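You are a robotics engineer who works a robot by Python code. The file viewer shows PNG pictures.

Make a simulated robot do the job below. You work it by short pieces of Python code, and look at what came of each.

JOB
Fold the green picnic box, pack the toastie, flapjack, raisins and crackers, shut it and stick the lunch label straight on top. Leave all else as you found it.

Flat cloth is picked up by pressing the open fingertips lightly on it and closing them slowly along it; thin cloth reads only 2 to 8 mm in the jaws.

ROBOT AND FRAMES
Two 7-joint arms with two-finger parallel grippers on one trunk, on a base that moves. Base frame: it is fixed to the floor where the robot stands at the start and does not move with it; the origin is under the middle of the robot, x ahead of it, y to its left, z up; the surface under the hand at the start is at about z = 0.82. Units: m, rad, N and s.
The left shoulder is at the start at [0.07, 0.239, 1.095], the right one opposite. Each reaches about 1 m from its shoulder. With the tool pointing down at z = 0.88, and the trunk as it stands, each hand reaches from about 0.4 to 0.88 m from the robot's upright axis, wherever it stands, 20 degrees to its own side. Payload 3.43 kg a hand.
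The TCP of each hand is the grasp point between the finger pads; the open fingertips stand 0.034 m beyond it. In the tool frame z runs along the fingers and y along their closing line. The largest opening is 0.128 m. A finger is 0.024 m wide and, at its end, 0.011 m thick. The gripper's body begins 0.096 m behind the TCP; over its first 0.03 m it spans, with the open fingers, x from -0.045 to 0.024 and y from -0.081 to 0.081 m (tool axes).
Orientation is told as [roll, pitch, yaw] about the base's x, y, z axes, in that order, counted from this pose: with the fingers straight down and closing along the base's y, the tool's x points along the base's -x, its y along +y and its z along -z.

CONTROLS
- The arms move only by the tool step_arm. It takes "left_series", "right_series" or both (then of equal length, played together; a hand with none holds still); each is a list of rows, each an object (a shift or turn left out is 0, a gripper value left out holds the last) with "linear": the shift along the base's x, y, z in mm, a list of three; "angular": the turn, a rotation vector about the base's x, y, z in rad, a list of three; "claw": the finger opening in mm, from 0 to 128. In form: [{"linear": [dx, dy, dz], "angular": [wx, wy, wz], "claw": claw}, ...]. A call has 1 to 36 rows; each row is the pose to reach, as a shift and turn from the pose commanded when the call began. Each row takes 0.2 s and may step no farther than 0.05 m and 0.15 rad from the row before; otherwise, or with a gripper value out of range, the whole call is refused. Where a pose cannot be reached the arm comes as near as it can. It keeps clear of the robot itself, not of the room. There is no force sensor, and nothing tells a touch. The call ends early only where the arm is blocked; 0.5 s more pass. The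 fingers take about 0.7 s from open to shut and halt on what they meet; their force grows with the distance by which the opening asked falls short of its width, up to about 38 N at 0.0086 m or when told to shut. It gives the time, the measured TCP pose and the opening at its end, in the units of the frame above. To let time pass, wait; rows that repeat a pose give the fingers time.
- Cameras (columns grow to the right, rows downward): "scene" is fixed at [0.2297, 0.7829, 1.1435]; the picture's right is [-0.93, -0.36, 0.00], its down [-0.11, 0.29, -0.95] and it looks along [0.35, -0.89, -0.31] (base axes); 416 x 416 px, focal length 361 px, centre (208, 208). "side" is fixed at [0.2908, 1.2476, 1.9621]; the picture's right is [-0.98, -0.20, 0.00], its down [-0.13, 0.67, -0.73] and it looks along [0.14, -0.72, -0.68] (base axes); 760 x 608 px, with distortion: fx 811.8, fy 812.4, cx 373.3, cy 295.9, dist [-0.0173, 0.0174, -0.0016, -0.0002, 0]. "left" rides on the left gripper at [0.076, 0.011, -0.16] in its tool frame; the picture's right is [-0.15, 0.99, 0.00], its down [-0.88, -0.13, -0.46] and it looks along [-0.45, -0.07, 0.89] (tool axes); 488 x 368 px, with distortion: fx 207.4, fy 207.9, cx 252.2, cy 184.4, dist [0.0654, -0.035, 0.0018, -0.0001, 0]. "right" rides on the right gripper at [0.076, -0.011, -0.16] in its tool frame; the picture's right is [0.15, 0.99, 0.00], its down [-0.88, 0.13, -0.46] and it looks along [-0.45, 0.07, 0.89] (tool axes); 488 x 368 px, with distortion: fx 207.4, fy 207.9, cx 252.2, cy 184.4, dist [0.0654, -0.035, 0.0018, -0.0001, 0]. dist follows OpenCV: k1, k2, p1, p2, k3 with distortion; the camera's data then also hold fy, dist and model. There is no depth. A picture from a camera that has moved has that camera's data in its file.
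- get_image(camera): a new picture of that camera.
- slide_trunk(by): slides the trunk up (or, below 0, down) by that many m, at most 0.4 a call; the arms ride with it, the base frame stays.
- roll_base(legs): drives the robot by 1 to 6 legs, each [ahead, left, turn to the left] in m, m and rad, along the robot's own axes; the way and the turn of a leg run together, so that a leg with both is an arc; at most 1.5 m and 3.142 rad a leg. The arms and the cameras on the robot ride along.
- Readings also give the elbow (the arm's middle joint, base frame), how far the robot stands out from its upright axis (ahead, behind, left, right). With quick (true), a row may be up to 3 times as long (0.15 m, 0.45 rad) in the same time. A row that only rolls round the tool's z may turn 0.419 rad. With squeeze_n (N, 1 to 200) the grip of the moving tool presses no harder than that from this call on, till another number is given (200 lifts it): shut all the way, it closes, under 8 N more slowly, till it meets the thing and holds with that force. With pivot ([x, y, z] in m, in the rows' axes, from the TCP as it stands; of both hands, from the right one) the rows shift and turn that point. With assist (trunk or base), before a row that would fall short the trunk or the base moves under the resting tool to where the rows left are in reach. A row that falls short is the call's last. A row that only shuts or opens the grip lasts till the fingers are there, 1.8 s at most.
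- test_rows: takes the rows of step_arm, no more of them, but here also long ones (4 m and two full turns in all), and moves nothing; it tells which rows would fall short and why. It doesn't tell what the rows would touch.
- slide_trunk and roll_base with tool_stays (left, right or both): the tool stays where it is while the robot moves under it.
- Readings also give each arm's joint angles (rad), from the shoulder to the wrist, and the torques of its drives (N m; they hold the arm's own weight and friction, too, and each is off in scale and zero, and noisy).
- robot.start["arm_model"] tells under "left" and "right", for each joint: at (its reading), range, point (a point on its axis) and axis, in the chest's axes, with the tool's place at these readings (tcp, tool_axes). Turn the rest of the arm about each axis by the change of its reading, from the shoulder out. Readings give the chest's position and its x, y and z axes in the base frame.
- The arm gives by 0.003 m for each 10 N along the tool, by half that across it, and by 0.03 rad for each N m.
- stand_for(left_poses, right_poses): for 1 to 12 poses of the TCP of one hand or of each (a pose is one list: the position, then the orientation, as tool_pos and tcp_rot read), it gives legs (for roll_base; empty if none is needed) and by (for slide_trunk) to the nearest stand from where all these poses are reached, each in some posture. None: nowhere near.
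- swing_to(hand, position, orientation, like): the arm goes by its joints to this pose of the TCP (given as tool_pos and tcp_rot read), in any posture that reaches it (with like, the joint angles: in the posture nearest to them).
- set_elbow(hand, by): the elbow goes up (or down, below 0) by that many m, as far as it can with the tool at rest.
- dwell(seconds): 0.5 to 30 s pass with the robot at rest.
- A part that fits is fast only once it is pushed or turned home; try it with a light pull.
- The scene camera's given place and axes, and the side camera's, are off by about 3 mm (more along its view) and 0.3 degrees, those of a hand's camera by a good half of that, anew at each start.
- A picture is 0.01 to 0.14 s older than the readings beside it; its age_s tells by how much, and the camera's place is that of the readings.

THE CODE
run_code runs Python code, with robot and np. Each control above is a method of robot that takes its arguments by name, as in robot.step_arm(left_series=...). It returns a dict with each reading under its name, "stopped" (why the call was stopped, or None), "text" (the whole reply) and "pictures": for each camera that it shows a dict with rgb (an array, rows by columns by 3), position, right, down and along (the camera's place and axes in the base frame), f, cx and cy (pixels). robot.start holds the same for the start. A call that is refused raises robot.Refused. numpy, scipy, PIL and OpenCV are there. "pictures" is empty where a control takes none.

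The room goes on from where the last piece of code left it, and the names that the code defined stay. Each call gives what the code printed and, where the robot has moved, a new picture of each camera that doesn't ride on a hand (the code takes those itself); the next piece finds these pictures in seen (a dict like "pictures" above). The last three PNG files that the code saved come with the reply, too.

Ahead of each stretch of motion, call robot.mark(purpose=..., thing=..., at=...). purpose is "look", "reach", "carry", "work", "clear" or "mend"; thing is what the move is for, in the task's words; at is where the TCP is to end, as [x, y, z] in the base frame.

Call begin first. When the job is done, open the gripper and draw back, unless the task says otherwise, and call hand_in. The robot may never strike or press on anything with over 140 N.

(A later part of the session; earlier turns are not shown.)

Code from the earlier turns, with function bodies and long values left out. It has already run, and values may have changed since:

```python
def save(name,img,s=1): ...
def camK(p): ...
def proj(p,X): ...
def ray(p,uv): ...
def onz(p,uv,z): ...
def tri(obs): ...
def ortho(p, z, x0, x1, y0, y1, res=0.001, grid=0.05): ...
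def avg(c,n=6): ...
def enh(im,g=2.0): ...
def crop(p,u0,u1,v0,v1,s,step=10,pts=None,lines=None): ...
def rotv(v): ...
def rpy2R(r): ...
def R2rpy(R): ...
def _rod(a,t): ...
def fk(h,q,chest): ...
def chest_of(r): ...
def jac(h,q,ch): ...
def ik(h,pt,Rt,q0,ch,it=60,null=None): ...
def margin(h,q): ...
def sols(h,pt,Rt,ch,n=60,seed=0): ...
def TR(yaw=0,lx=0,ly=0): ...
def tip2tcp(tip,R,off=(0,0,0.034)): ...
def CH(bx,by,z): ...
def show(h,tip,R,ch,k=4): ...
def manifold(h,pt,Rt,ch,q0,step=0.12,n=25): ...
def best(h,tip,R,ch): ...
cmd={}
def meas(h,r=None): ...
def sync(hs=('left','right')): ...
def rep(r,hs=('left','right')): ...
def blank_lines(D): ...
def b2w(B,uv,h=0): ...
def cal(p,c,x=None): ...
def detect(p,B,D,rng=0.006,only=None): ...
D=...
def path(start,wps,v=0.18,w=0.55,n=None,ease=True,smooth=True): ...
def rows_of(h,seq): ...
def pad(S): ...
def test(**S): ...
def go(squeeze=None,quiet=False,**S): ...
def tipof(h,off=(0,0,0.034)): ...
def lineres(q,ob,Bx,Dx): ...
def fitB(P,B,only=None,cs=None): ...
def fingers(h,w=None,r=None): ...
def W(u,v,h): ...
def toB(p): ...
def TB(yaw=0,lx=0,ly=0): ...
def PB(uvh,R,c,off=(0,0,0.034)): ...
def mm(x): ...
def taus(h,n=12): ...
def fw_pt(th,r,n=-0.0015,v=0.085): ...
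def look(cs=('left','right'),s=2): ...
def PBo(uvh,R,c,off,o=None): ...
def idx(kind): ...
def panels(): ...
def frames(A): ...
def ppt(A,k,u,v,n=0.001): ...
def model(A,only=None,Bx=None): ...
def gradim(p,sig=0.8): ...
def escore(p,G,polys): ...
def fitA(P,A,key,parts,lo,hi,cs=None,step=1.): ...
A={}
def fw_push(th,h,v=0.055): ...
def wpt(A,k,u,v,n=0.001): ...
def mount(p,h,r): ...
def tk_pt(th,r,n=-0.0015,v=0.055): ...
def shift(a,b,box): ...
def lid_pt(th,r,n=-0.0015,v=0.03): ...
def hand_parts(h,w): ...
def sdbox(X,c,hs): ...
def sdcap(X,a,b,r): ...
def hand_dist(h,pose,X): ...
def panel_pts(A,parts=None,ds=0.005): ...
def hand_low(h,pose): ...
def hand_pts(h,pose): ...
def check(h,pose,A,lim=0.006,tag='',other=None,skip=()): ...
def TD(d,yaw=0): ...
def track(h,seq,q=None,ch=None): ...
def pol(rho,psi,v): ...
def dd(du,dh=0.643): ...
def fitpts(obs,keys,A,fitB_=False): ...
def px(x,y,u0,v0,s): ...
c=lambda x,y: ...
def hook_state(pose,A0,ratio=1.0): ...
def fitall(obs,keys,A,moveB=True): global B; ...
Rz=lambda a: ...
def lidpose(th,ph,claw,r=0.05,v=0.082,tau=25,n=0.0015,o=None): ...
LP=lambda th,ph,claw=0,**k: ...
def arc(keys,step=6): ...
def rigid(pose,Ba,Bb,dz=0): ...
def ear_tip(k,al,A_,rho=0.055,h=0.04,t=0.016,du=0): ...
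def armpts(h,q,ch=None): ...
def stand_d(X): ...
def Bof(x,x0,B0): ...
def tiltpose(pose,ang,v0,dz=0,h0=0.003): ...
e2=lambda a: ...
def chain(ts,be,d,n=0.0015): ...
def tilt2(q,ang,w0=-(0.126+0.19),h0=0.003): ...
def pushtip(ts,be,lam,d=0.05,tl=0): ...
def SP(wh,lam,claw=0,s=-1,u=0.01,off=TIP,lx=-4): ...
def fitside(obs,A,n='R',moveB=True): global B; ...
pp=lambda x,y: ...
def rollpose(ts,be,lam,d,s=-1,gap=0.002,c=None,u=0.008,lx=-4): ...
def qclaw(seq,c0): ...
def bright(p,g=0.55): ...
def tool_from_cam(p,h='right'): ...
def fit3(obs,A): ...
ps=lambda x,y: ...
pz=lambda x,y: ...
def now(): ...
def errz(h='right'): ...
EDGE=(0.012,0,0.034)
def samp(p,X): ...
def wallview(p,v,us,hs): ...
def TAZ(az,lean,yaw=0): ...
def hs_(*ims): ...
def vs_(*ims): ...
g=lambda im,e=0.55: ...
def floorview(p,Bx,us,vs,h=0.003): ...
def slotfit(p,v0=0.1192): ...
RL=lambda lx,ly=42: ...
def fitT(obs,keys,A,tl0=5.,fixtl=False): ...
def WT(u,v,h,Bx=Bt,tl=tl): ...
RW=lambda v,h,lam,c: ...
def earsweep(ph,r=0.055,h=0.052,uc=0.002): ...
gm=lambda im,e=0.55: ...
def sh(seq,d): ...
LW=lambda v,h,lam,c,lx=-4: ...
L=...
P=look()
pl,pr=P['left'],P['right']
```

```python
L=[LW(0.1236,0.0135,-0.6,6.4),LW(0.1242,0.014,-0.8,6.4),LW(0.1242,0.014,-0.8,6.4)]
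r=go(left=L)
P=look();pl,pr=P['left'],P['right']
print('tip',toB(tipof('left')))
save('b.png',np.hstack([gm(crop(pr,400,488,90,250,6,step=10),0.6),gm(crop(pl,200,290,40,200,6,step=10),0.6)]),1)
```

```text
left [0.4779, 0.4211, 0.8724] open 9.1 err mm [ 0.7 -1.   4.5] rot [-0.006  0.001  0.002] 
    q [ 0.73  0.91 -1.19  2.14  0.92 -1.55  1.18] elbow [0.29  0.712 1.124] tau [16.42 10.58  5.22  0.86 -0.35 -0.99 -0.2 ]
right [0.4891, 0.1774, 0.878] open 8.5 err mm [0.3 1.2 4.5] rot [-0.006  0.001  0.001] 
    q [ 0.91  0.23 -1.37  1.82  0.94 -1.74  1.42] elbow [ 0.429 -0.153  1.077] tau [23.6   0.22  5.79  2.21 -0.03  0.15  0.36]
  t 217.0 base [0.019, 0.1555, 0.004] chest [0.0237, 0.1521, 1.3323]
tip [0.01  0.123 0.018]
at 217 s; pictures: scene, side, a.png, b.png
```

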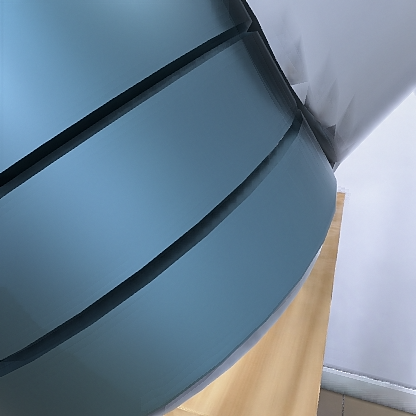

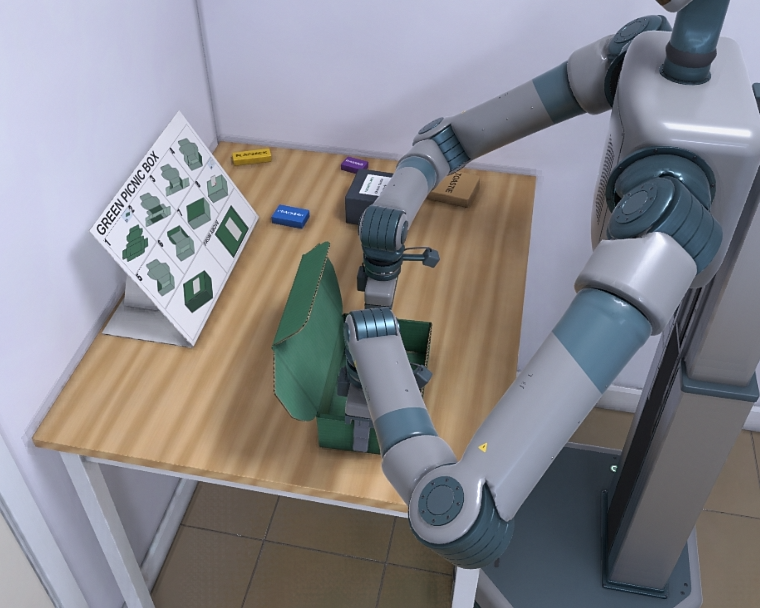

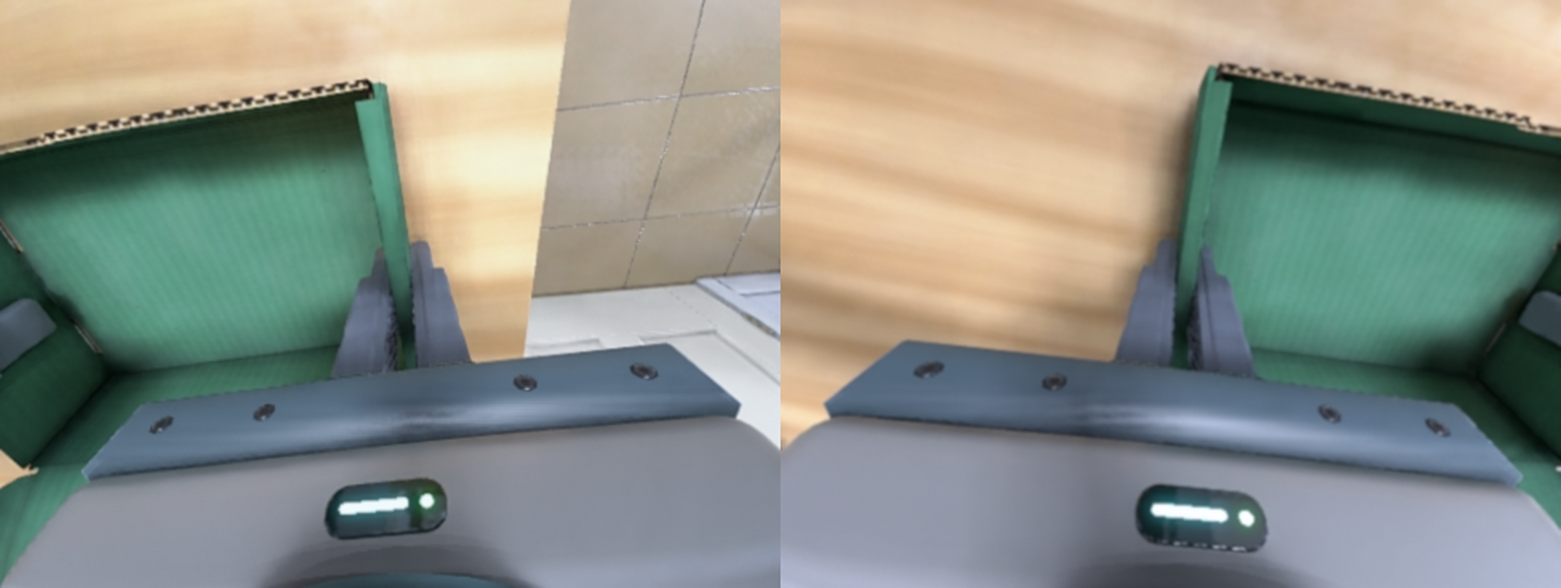

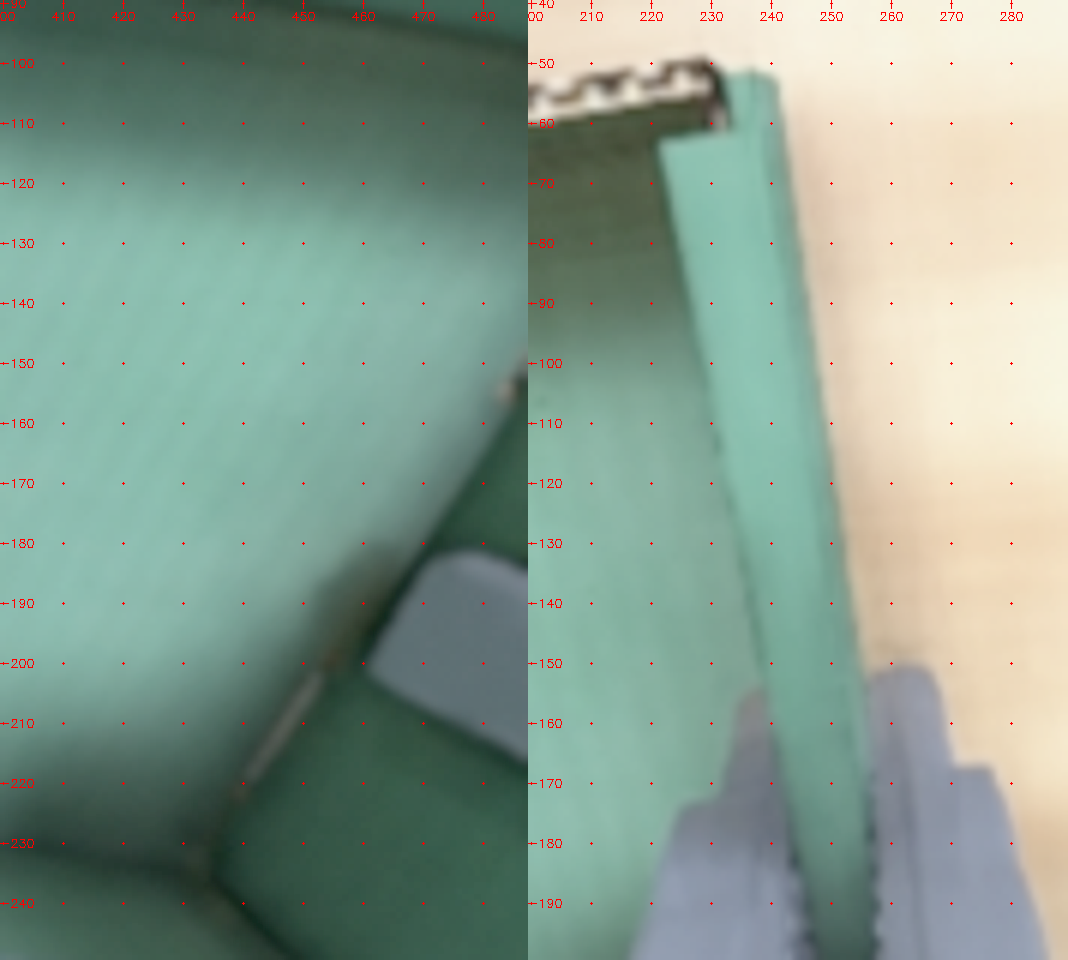

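```python
L=[LW(0.1240,0.0105,-0.6,6.4),LW(0.1238,0.0075,-0.4,6.4),LW(0.1236,0.0065,-0.2,9.8),LW(0.1236,0.0062,0,9.8),LW(0.1236,0.0062,0,9.8)]
robot.mark(purpose='work',thing='left side wall tabs of the picnic box',at=L[-1][0].tolist())
r=go(left=L)
P=look();pl,pr=P['left'],P['right']
print('tip',toB(tipof('left')))
save('b.png',np.hstack([gm(crop(pr,400,488,90,250,6,step=10),0.6),gm(crop(pl,200,290,40,200,6,step=10),0.6)]),1)
```

```text
left [0.4774, 0.4221, 0.8625] open 10.4 err mm [0.2 0.2 2.4] rot [-0.001 -0.     0.004] 
    q [ 0.71  0.91 -1.19  2.13  0.91 -1.52  1.18] elbow [0.287 0.713 1.127] tau [15.68  9.79  6.57  3.28  0.12 -0.69 -0.12]
right [0.4891, 0.1774, 0.878] open 8.5 err mm [0.3 1.2 4.5] rot [-0.006  0.001  0.003] 
    q [ 0.91  0.23 -1.37  1.83  0.94 -1.74  1.42] elbow [ 0.426 -0.154  1.074] tau [23.82  1.    6.41  2.3  -0.21  0.3   0.15]
  t 218.1 base [0.019, 0.1555, 0.004] chest [0.0242, 0.1526, 1.3323]
tip [0.009 0.124 0.009]
at 218 s; pictures: scene, side, a.png, b.png
```

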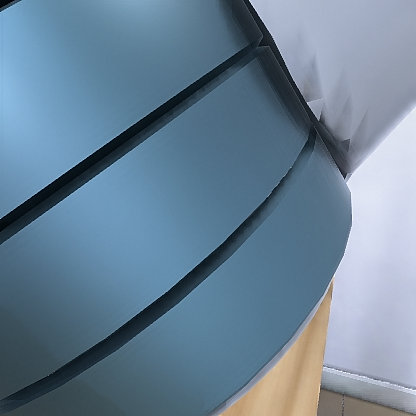

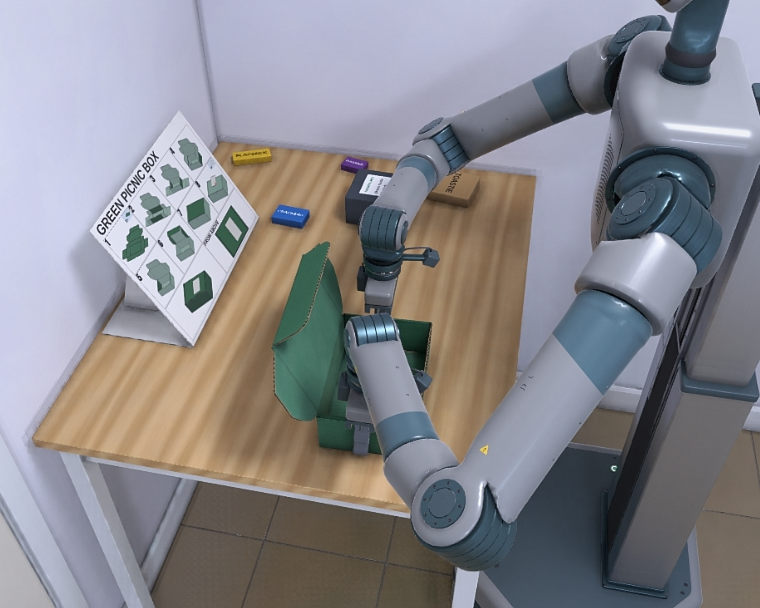

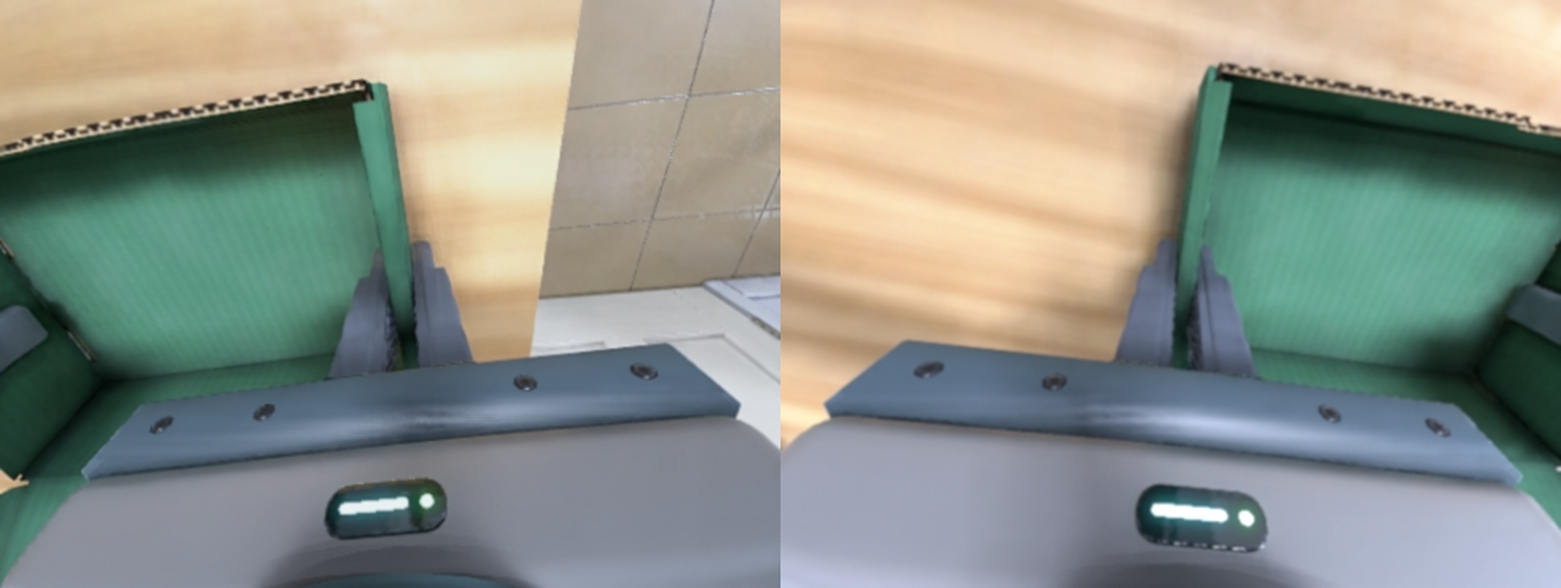

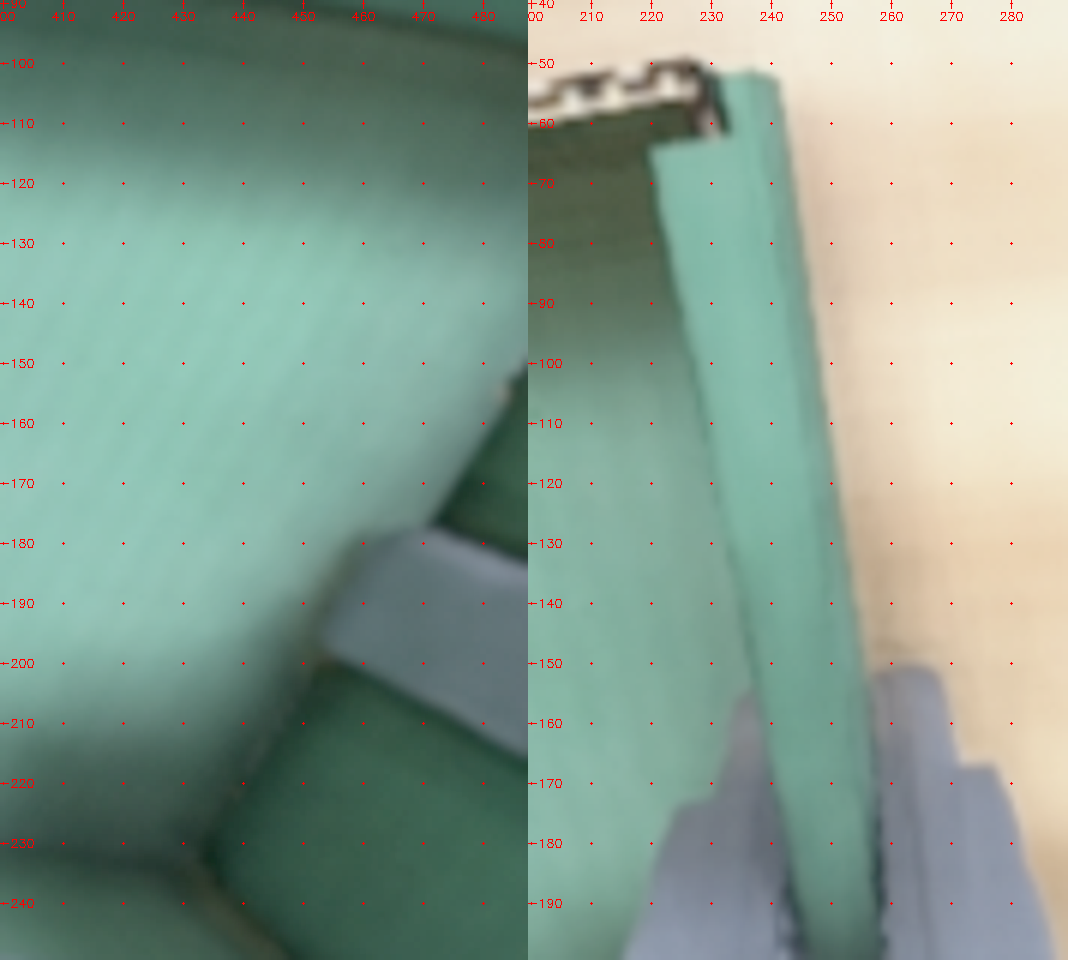

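```python
print(toB(tipof('right')))
Rr=[RW(-0.1214,0.017,-0.3,6.4),RW(-0.1213,0.013,-0.6,6.4),RW(-0.1213,0.0105,-0.5,6.4),RW(-0.1211,0.009,-0.2,9.8),RW(-0.1210,0.008,0,9.8),RW(-0.1210,0.008,0,9.8)]
robot.mark(purpose='work',thing='right side wall tabs of the picnic box',at=Rr[-1][0].tolist())
r=go(right=Rr)
P=look();pl,pr=P['left'],P['right']
print('tip',toB(tipof('right')))
save('b.png',np.hstack([gm(crop(pl,0,90,120,260,6,step=10),0.6),gm(crop(pr,230,320,20,160,6,step=10),0.6),gm(crop(pr,400,488,120,260,6,step=10),0.6)]),1)
```

```text
[ 0.007 -0.121  0.024]
left [0.4769, 0.4221, 0.8622] open 10.4 err mm [-0.3  0.2  2.1] rot [-0.001 -0.     0.004] 
    q [ 0.71  0.92 -1.19  2.13  0.91 -1.52  1.18] elbow [0.286 0.713 1.123] tau [18.12 10.42  7.35  2.72  0.05 -0.57 -0.08]
right [0.4889, 0.1776, 0.8625] open 10.7 err mm [ 0.2 -0.   0.5] rot [-0.003  0.002  0.003] 
    q [ 0.89  0.23 -1.38  1.8   0.92 -1.72  1.41] elbow [ 0.425 -0.155  1.071] tau [26.11 -1.19  7.84  6.11  0.14  0.36  0.34]
  t 219.4 base [0.019, 0.1555, 0.004] chest [0.0244, 0.1547, 1.334]
tip [ 0.007 -0.121  0.009]
at 219 s; pictures: scene, side, a.png, b.png
```

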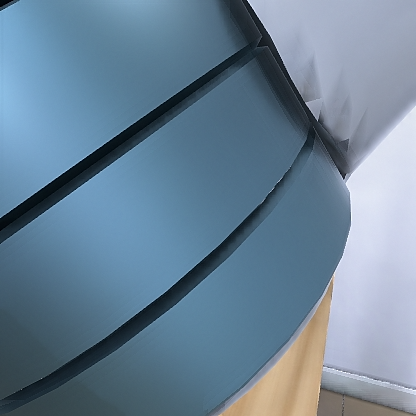

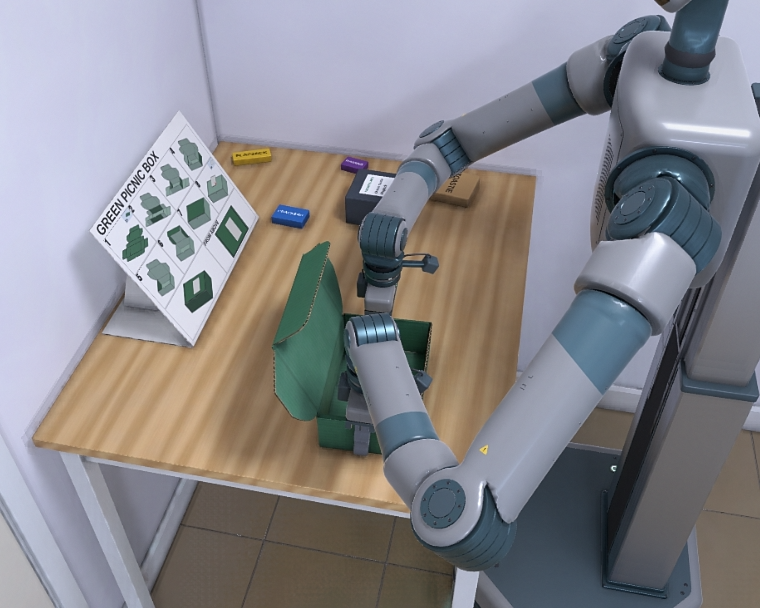

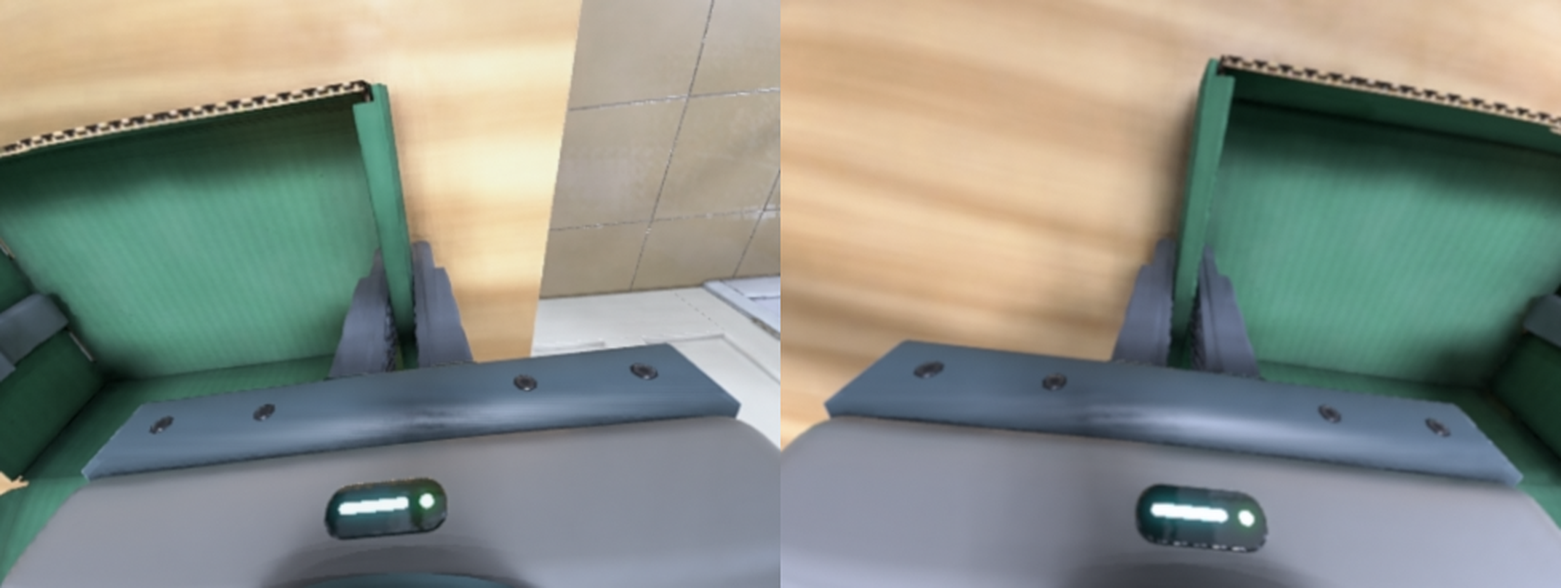

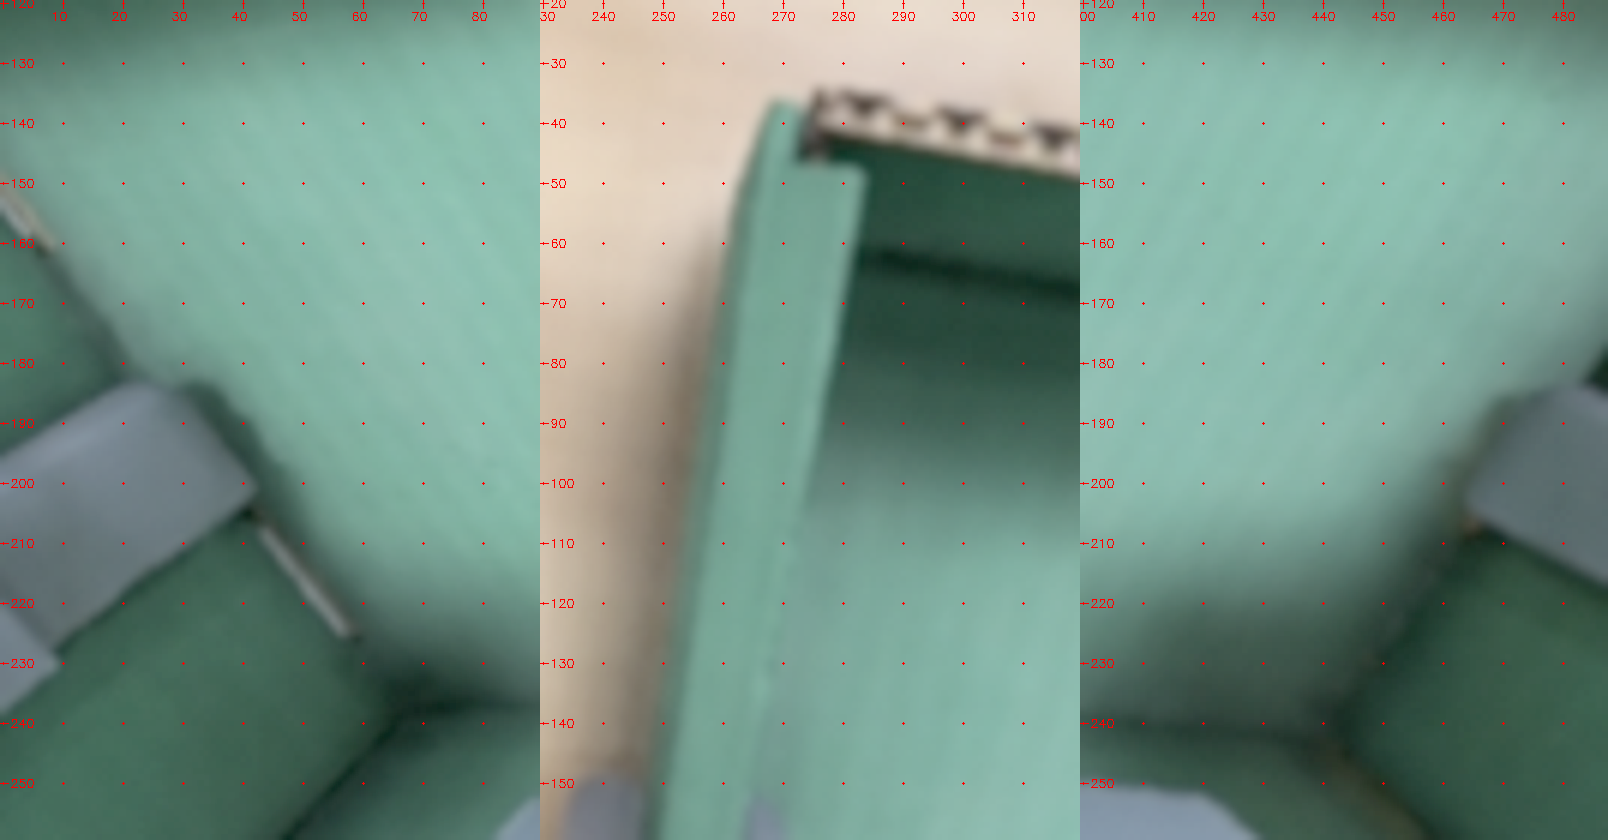

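```python
print(toB(tipof('left')),toB(tipof('right')))
A.update(front=89,back=88,efL=90,ebL=90,outL=90,rolL=90,innL=90)
vR=-0.1207
RP2=TAZ(128,58,308)
hov=PB((-0.043,vR,0.092),RP2,0,EDGE)
Lup=[LW(0.1236,0.0075,0,24),LW(0.1236,0.03,0,24),LW(0.1236,0.065,0,24),LW(0.122,0.093,1,24)]
def tr(h,seq,ev=2):
    for i,((q,e,el),s) in enumerate(zip(track(h,seq),seq)):
        if i%ev==0 or i==len(seq)-1: print(i,toB(tip2tcp(s[0],s[1],(0,0,-.034))).round(3),round(s[2],1),q.round(2),np.round(e,4),el.round(2),np.min(margin(h,q)).round(2))
Lov=path(Lup[-1],[PB((0.005,0.085,0.108),TAZ(100,12,-12),10),PB((-0.005,-0.02,0.105),TAZ(112,42,-38),0),hov],v=0.17,w=0.68)
tr('left',Lup+Lov)
test(left=Lup+Lov)
for i,s in enumerate(Lov): check('left',s,A,lim=0.012,other=cmd['right'],tag=str(i))
```

```text
[0.009 0.124 0.008] [ 0.007 -0.121  0.009]
0 [0.009 0.124 0.007] 24 [ 0.72  0.91 -1.2   2.11  0.91 -1.52  1.16] 0.0 [0.29 0.71 1.12] 0.4
2 [0.009 0.124 0.065] 24 [ 0.79  0.93 -1.15  2.2   1.01 -1.61  1.2 ] 0.0 [0.3  0.72 1.15] 0.31
4 [0.008 0.113 0.098] 20.6 [ 0.83  0.95 -1.11  2.24  1.11 -1.6   1.16] 0.0 [0.3  0.73 1.16] 0.27
6 [0.005 0.077 0.108] 9.2 [ 0.81  0.98 -1.07  2.25  1.19 -1.44  0.95] 0.0 [0.29 0.73 1.16] 0.27
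8 [0.004 0.041 0.107] 5.4 [ 0.71  1.01 -1.06  2.31  1.08 -1.22  0.8 ] 0.0 [0.27 0.74 1.15] 0.21
10 [-0.001 -0.     0.105] 1.6 [ 0.61  1.02 -1.07  2.33  0.97 -0.98  0.63] 0.0 [0.25 0.74 1.14] 0.19
12 [-0.011 -0.049  0.104] 0.0 [ 0.49  0.96 -1.08  2.38  0.66 -0.87  0.61] 0.0 [0.23 0.73 1.1 ] 0.14
14 [-0.032 -0.109  0.102] 0.0 [ 0.32  0.8  -1.1   2.43  0.19 -0.9   0.61] 0.0001 [0.2  0.68 1.03] 0.09
15 [-0.039 -0.126  0.102] 0.0 [ 0.27  0.75 -1.11  2.42  0.08 -0.9   0.59] 0.0 [0.19 0.66 1.02] 0.09
TEST 16 rows: every row is in reach
0 clear
1 clear
2 clear
3 clear
4 clear
5 clear
6 clear
7 clear
8 tip+/OTHER 19; fing+/OTHER 24; tip-/OTHER 12; fing-/OTHER 17
9 tip+/OTHER 7; fing+/OTHER 6; tip-/OTHER 14; fing-/OTHER 13
10 tip+/OTHER 14; fing+/OTHER 17; tip-/OTHER 23
11 tip+/rolR 10.1; tip-/rolR 10.2; tip+/innR 10.1; tip-/innR 10.2; tip+/OTHER 21; fing+/OTHER 24
at 219 s; pictures: scene, side
```

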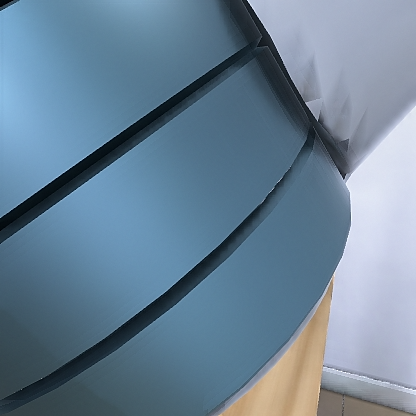

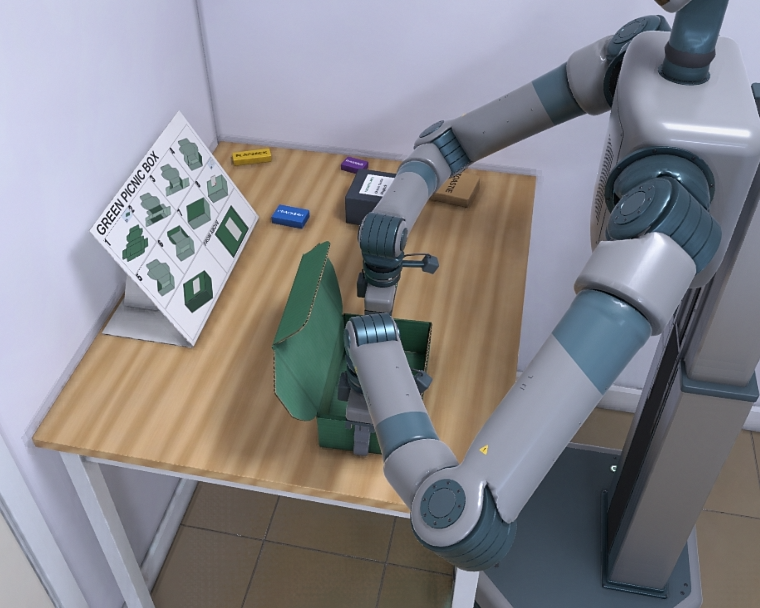

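```python
L=[LW(0.1236,0.0085,0,26),LW(0.1236,0.028,0,26),LW(0.1232,0.062,0,26)]
robot.mark(purpose='clear',thing='left side wall of the picnic box',at=L[-1][0].tolist())
r=go(left=L)
P=look();pl,pr=P['left'],P['right']
save('b.png',np.hstack([gm(crop(pl,20,130,100,240,6,step=10),0.6),gm(crop(pr,400,488,120,260,6,step=10),0.6)]),1)
```

```text
left [0.4763, 0.422, 0.9173] open 26.6 err mm [-0.9  0.5  1.4] rot [-0.002 -0.     0.002] 
    q [ 0.78  0.94 -1.14  2.22  1.01 -1.62  1.21] elbow [0.298 0.718 1.147] tau [18.72  9.67  7.34  2.1  -0.09 -0.76 -0.27]
right [0.4885, 0.1776, 0.8623] open 10.2 err mm [-0.2 -0.   0.3] rot [-0.006  0.001  0.003] 
    q [ 0.89  0.23 -1.38  1.8   0.92 -1.72  1.41] elbow [ 0.425 -0.155  1.071] tau [26.6  -2.3   7.94  6.39  0.05  0.27  0.19]
  t 220.6 base [0.019, 0.1555, 0.004] chest [0.0246, 0.1547, 1.3341]
at 221 s; pictures: scene, side, a.png, b.png
```

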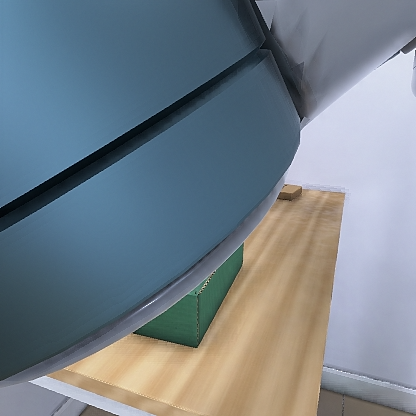

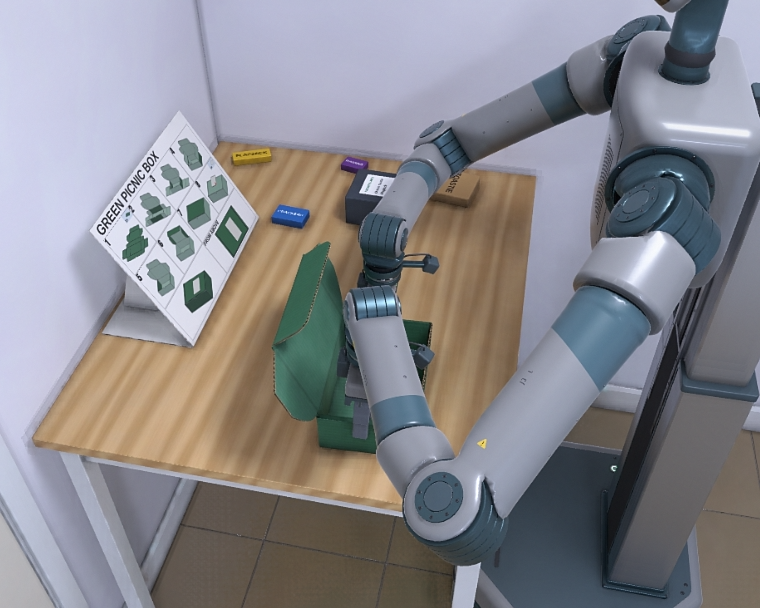

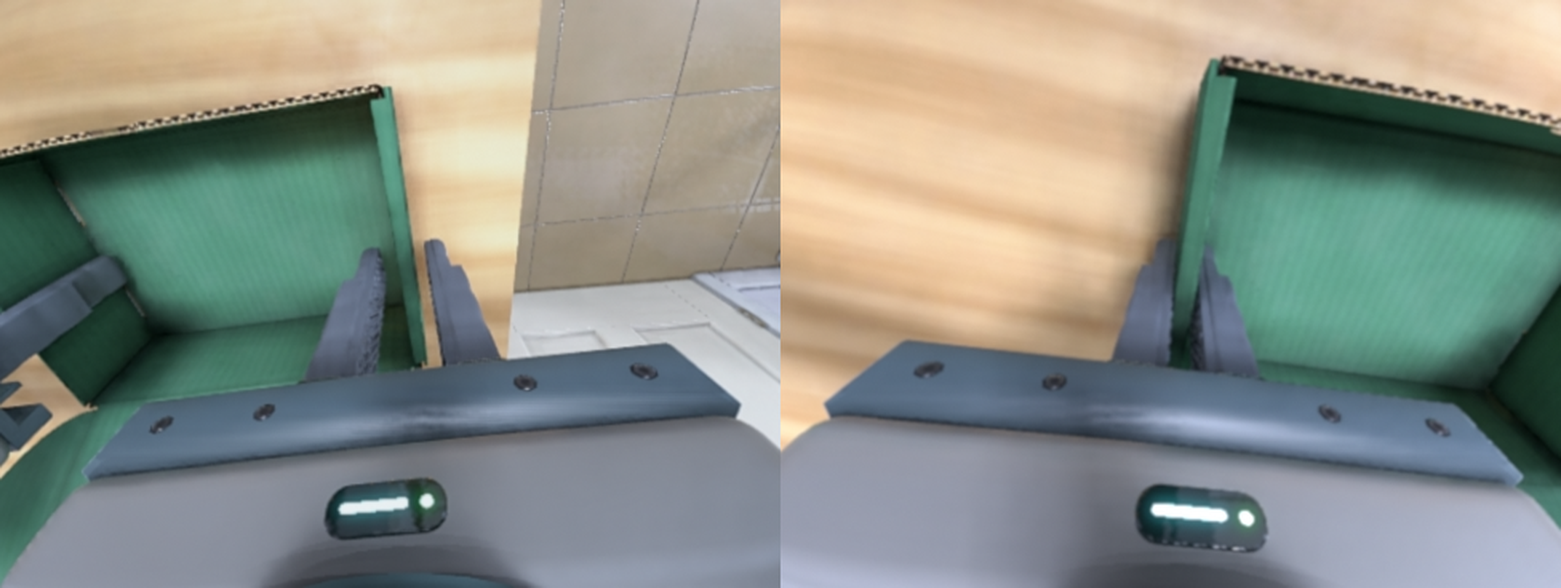

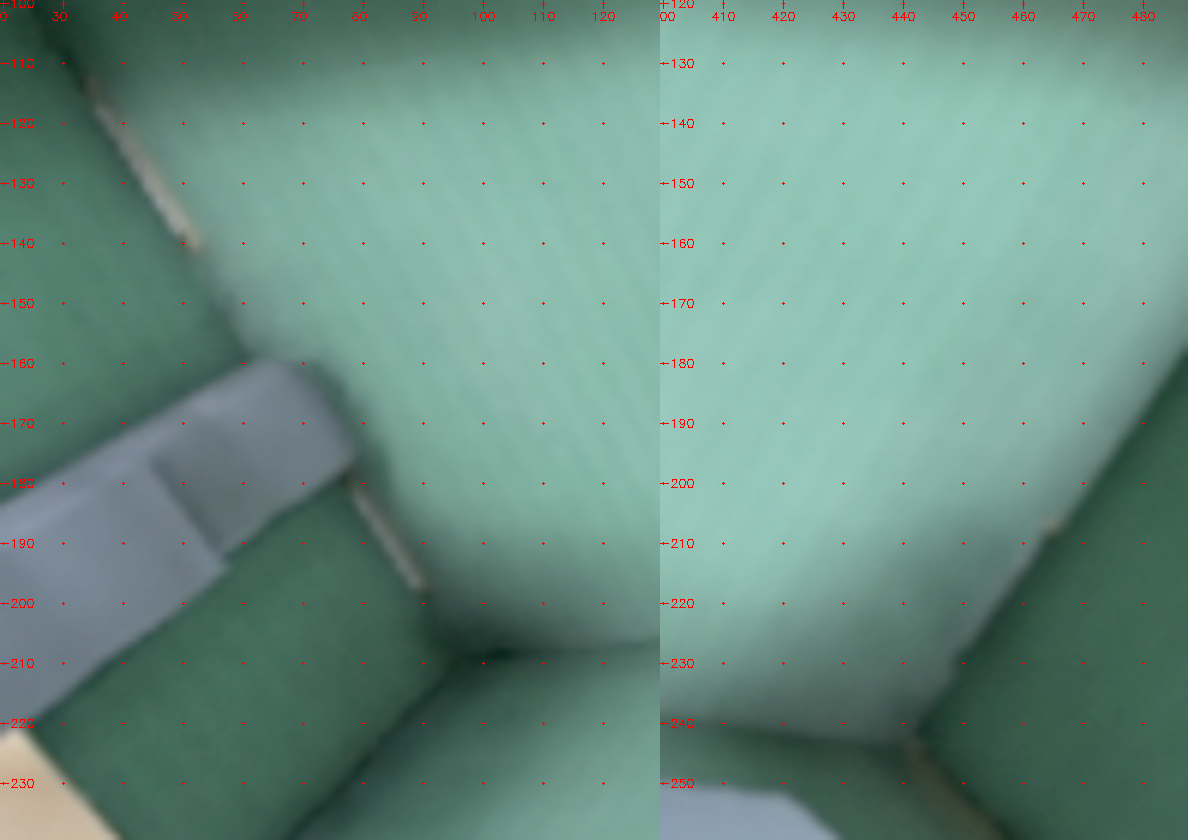

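```python
vR=-0.119
hov=PB((-0.043,vR,0.090),RP2,0,EDGE)
Lov=path(cmd['left'],[LW(0.122,0.090,1,24),PB((-0.004,0.085,0.108),TAZ(100,12,-12),10),PB((-0.030,-0.02,0.108),TAZ(112,42,-38),0),PB((-0.043,-0.095,0.098),TAZ(125,55,-50),0,EDGE),hov],v=0.17,w=0.68)
Lpr=[PB((-0.043,vR,h),RP2,0,EDGE) for h in (0.084,0.079,0.075,0.072,0.072)]
ok=test(left=Lov+Lpr)
for i,s in enumerate(Lov+Lpr[-1:]): check('left',s,A,lim=0.008,other=cmd['right'],tag=str(i))
print([toB(tip2tcp(s[0],s[1],(0,0,-.034))).round(3).tolist() for s in Lov[:4]])
```

```text
TEST 18 rows: every row is in reach
0 clear
1 clear
2 clear
3 clear
4 clear
5 clear
6 clear
7 clear
8 clear
9 tip+/OTHER 20; tip-/OTHER 20
10 tip+/OTHER 18; fing+/OTHER 15; tip-/OTHER 25
11 tip+/OTHER 20; fing+/OTHER 22
12 tip+/OTHER 22; fing+/OTHER 24
13 tip+/efR 2.1; tip-/efR -2.2; tip+/outR 3.4; tip-/outR -2.0; tip+/rolR -2.7; tip-/rolR -5.2; tip+/innR -2.4; tip-/innR -5.1; tip+/OTHER 21
[[0.009, 0.123, 0.082], [0.007, 0.115, 0.099], [-0.001, 0.094, 0.107], [-0.006, 0.075, 0.108]]
at 221 s; pictures: scene, side
```

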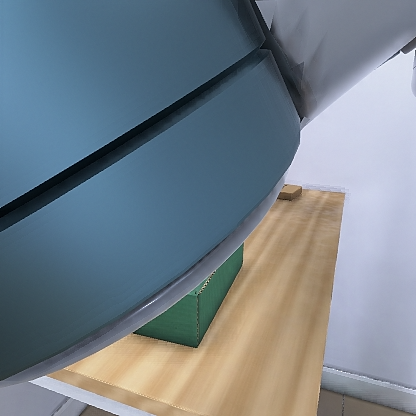

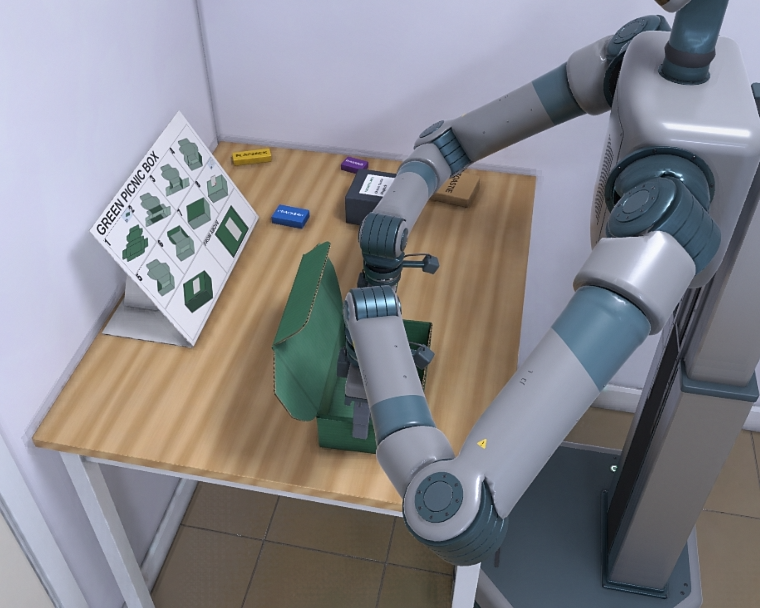

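```python
robot.mark(purpose='reach',thing='top of the right side wall',at=hov[0].tolist())
r=go(left=qclaw(Lov,26),quiet=True);e0=errz('left');print('free err',e0.round(1),r['stopped'])
if not r['stopped']:
    robot.mark(purpose='work',thing='right side wall tabs of the picnic box',at=Lpr[-1][0].tolist())
    r=go(left=sh(Lpr,(0,0,-(e0[2]-2)/1000)))
P=look();pl,pr=P['left'],P['right']
print('edge',toB(tipof('left',EDGE)))
save('b.png',gm(crop(pl,120,380,20,240,5,step=20),0.6),1)
save('c.png',gm(crop(P['side'],340,450,300,380,10,step=10),0.6),1)
```

```text
free err [-0.   0.7  2.3] None
left [0.4227, 0.1924, 0.9297] open 0.0 err mm [-1.3 -2.   9.8] rot [-0.017 -0.009 -0.004] 
    q [ 0.24  0.76 -1.1   2.4   0.05 -0.84  0.59] elbow [0.184 0.664 1.013] tau [ 1.87 13.86  0.88 -0.78  0.65 -2.26 -0.04]
right [0.4883, 0.1783, 0.8618] open 9.5 err mm [-0.4  0.7 -0.2] rot [-0.006  0.001  0.003] 
    q [ 0.89  0.22 -1.39  1.8   0.92 -1.72  1.41] elbow [ 0.425 -0.153  1.071] tau [27.95 -1.36  8.49  5.15  0.16  0.14  0.21]
  t 225.1 base [0.019, 0.1554, 0.004] chest [0.0219, 0.1532, 1.3324]
edge [-0.044 -0.121  0.082]
at 225 s; pictures: scene, side, a.png, b.png, c.png
```

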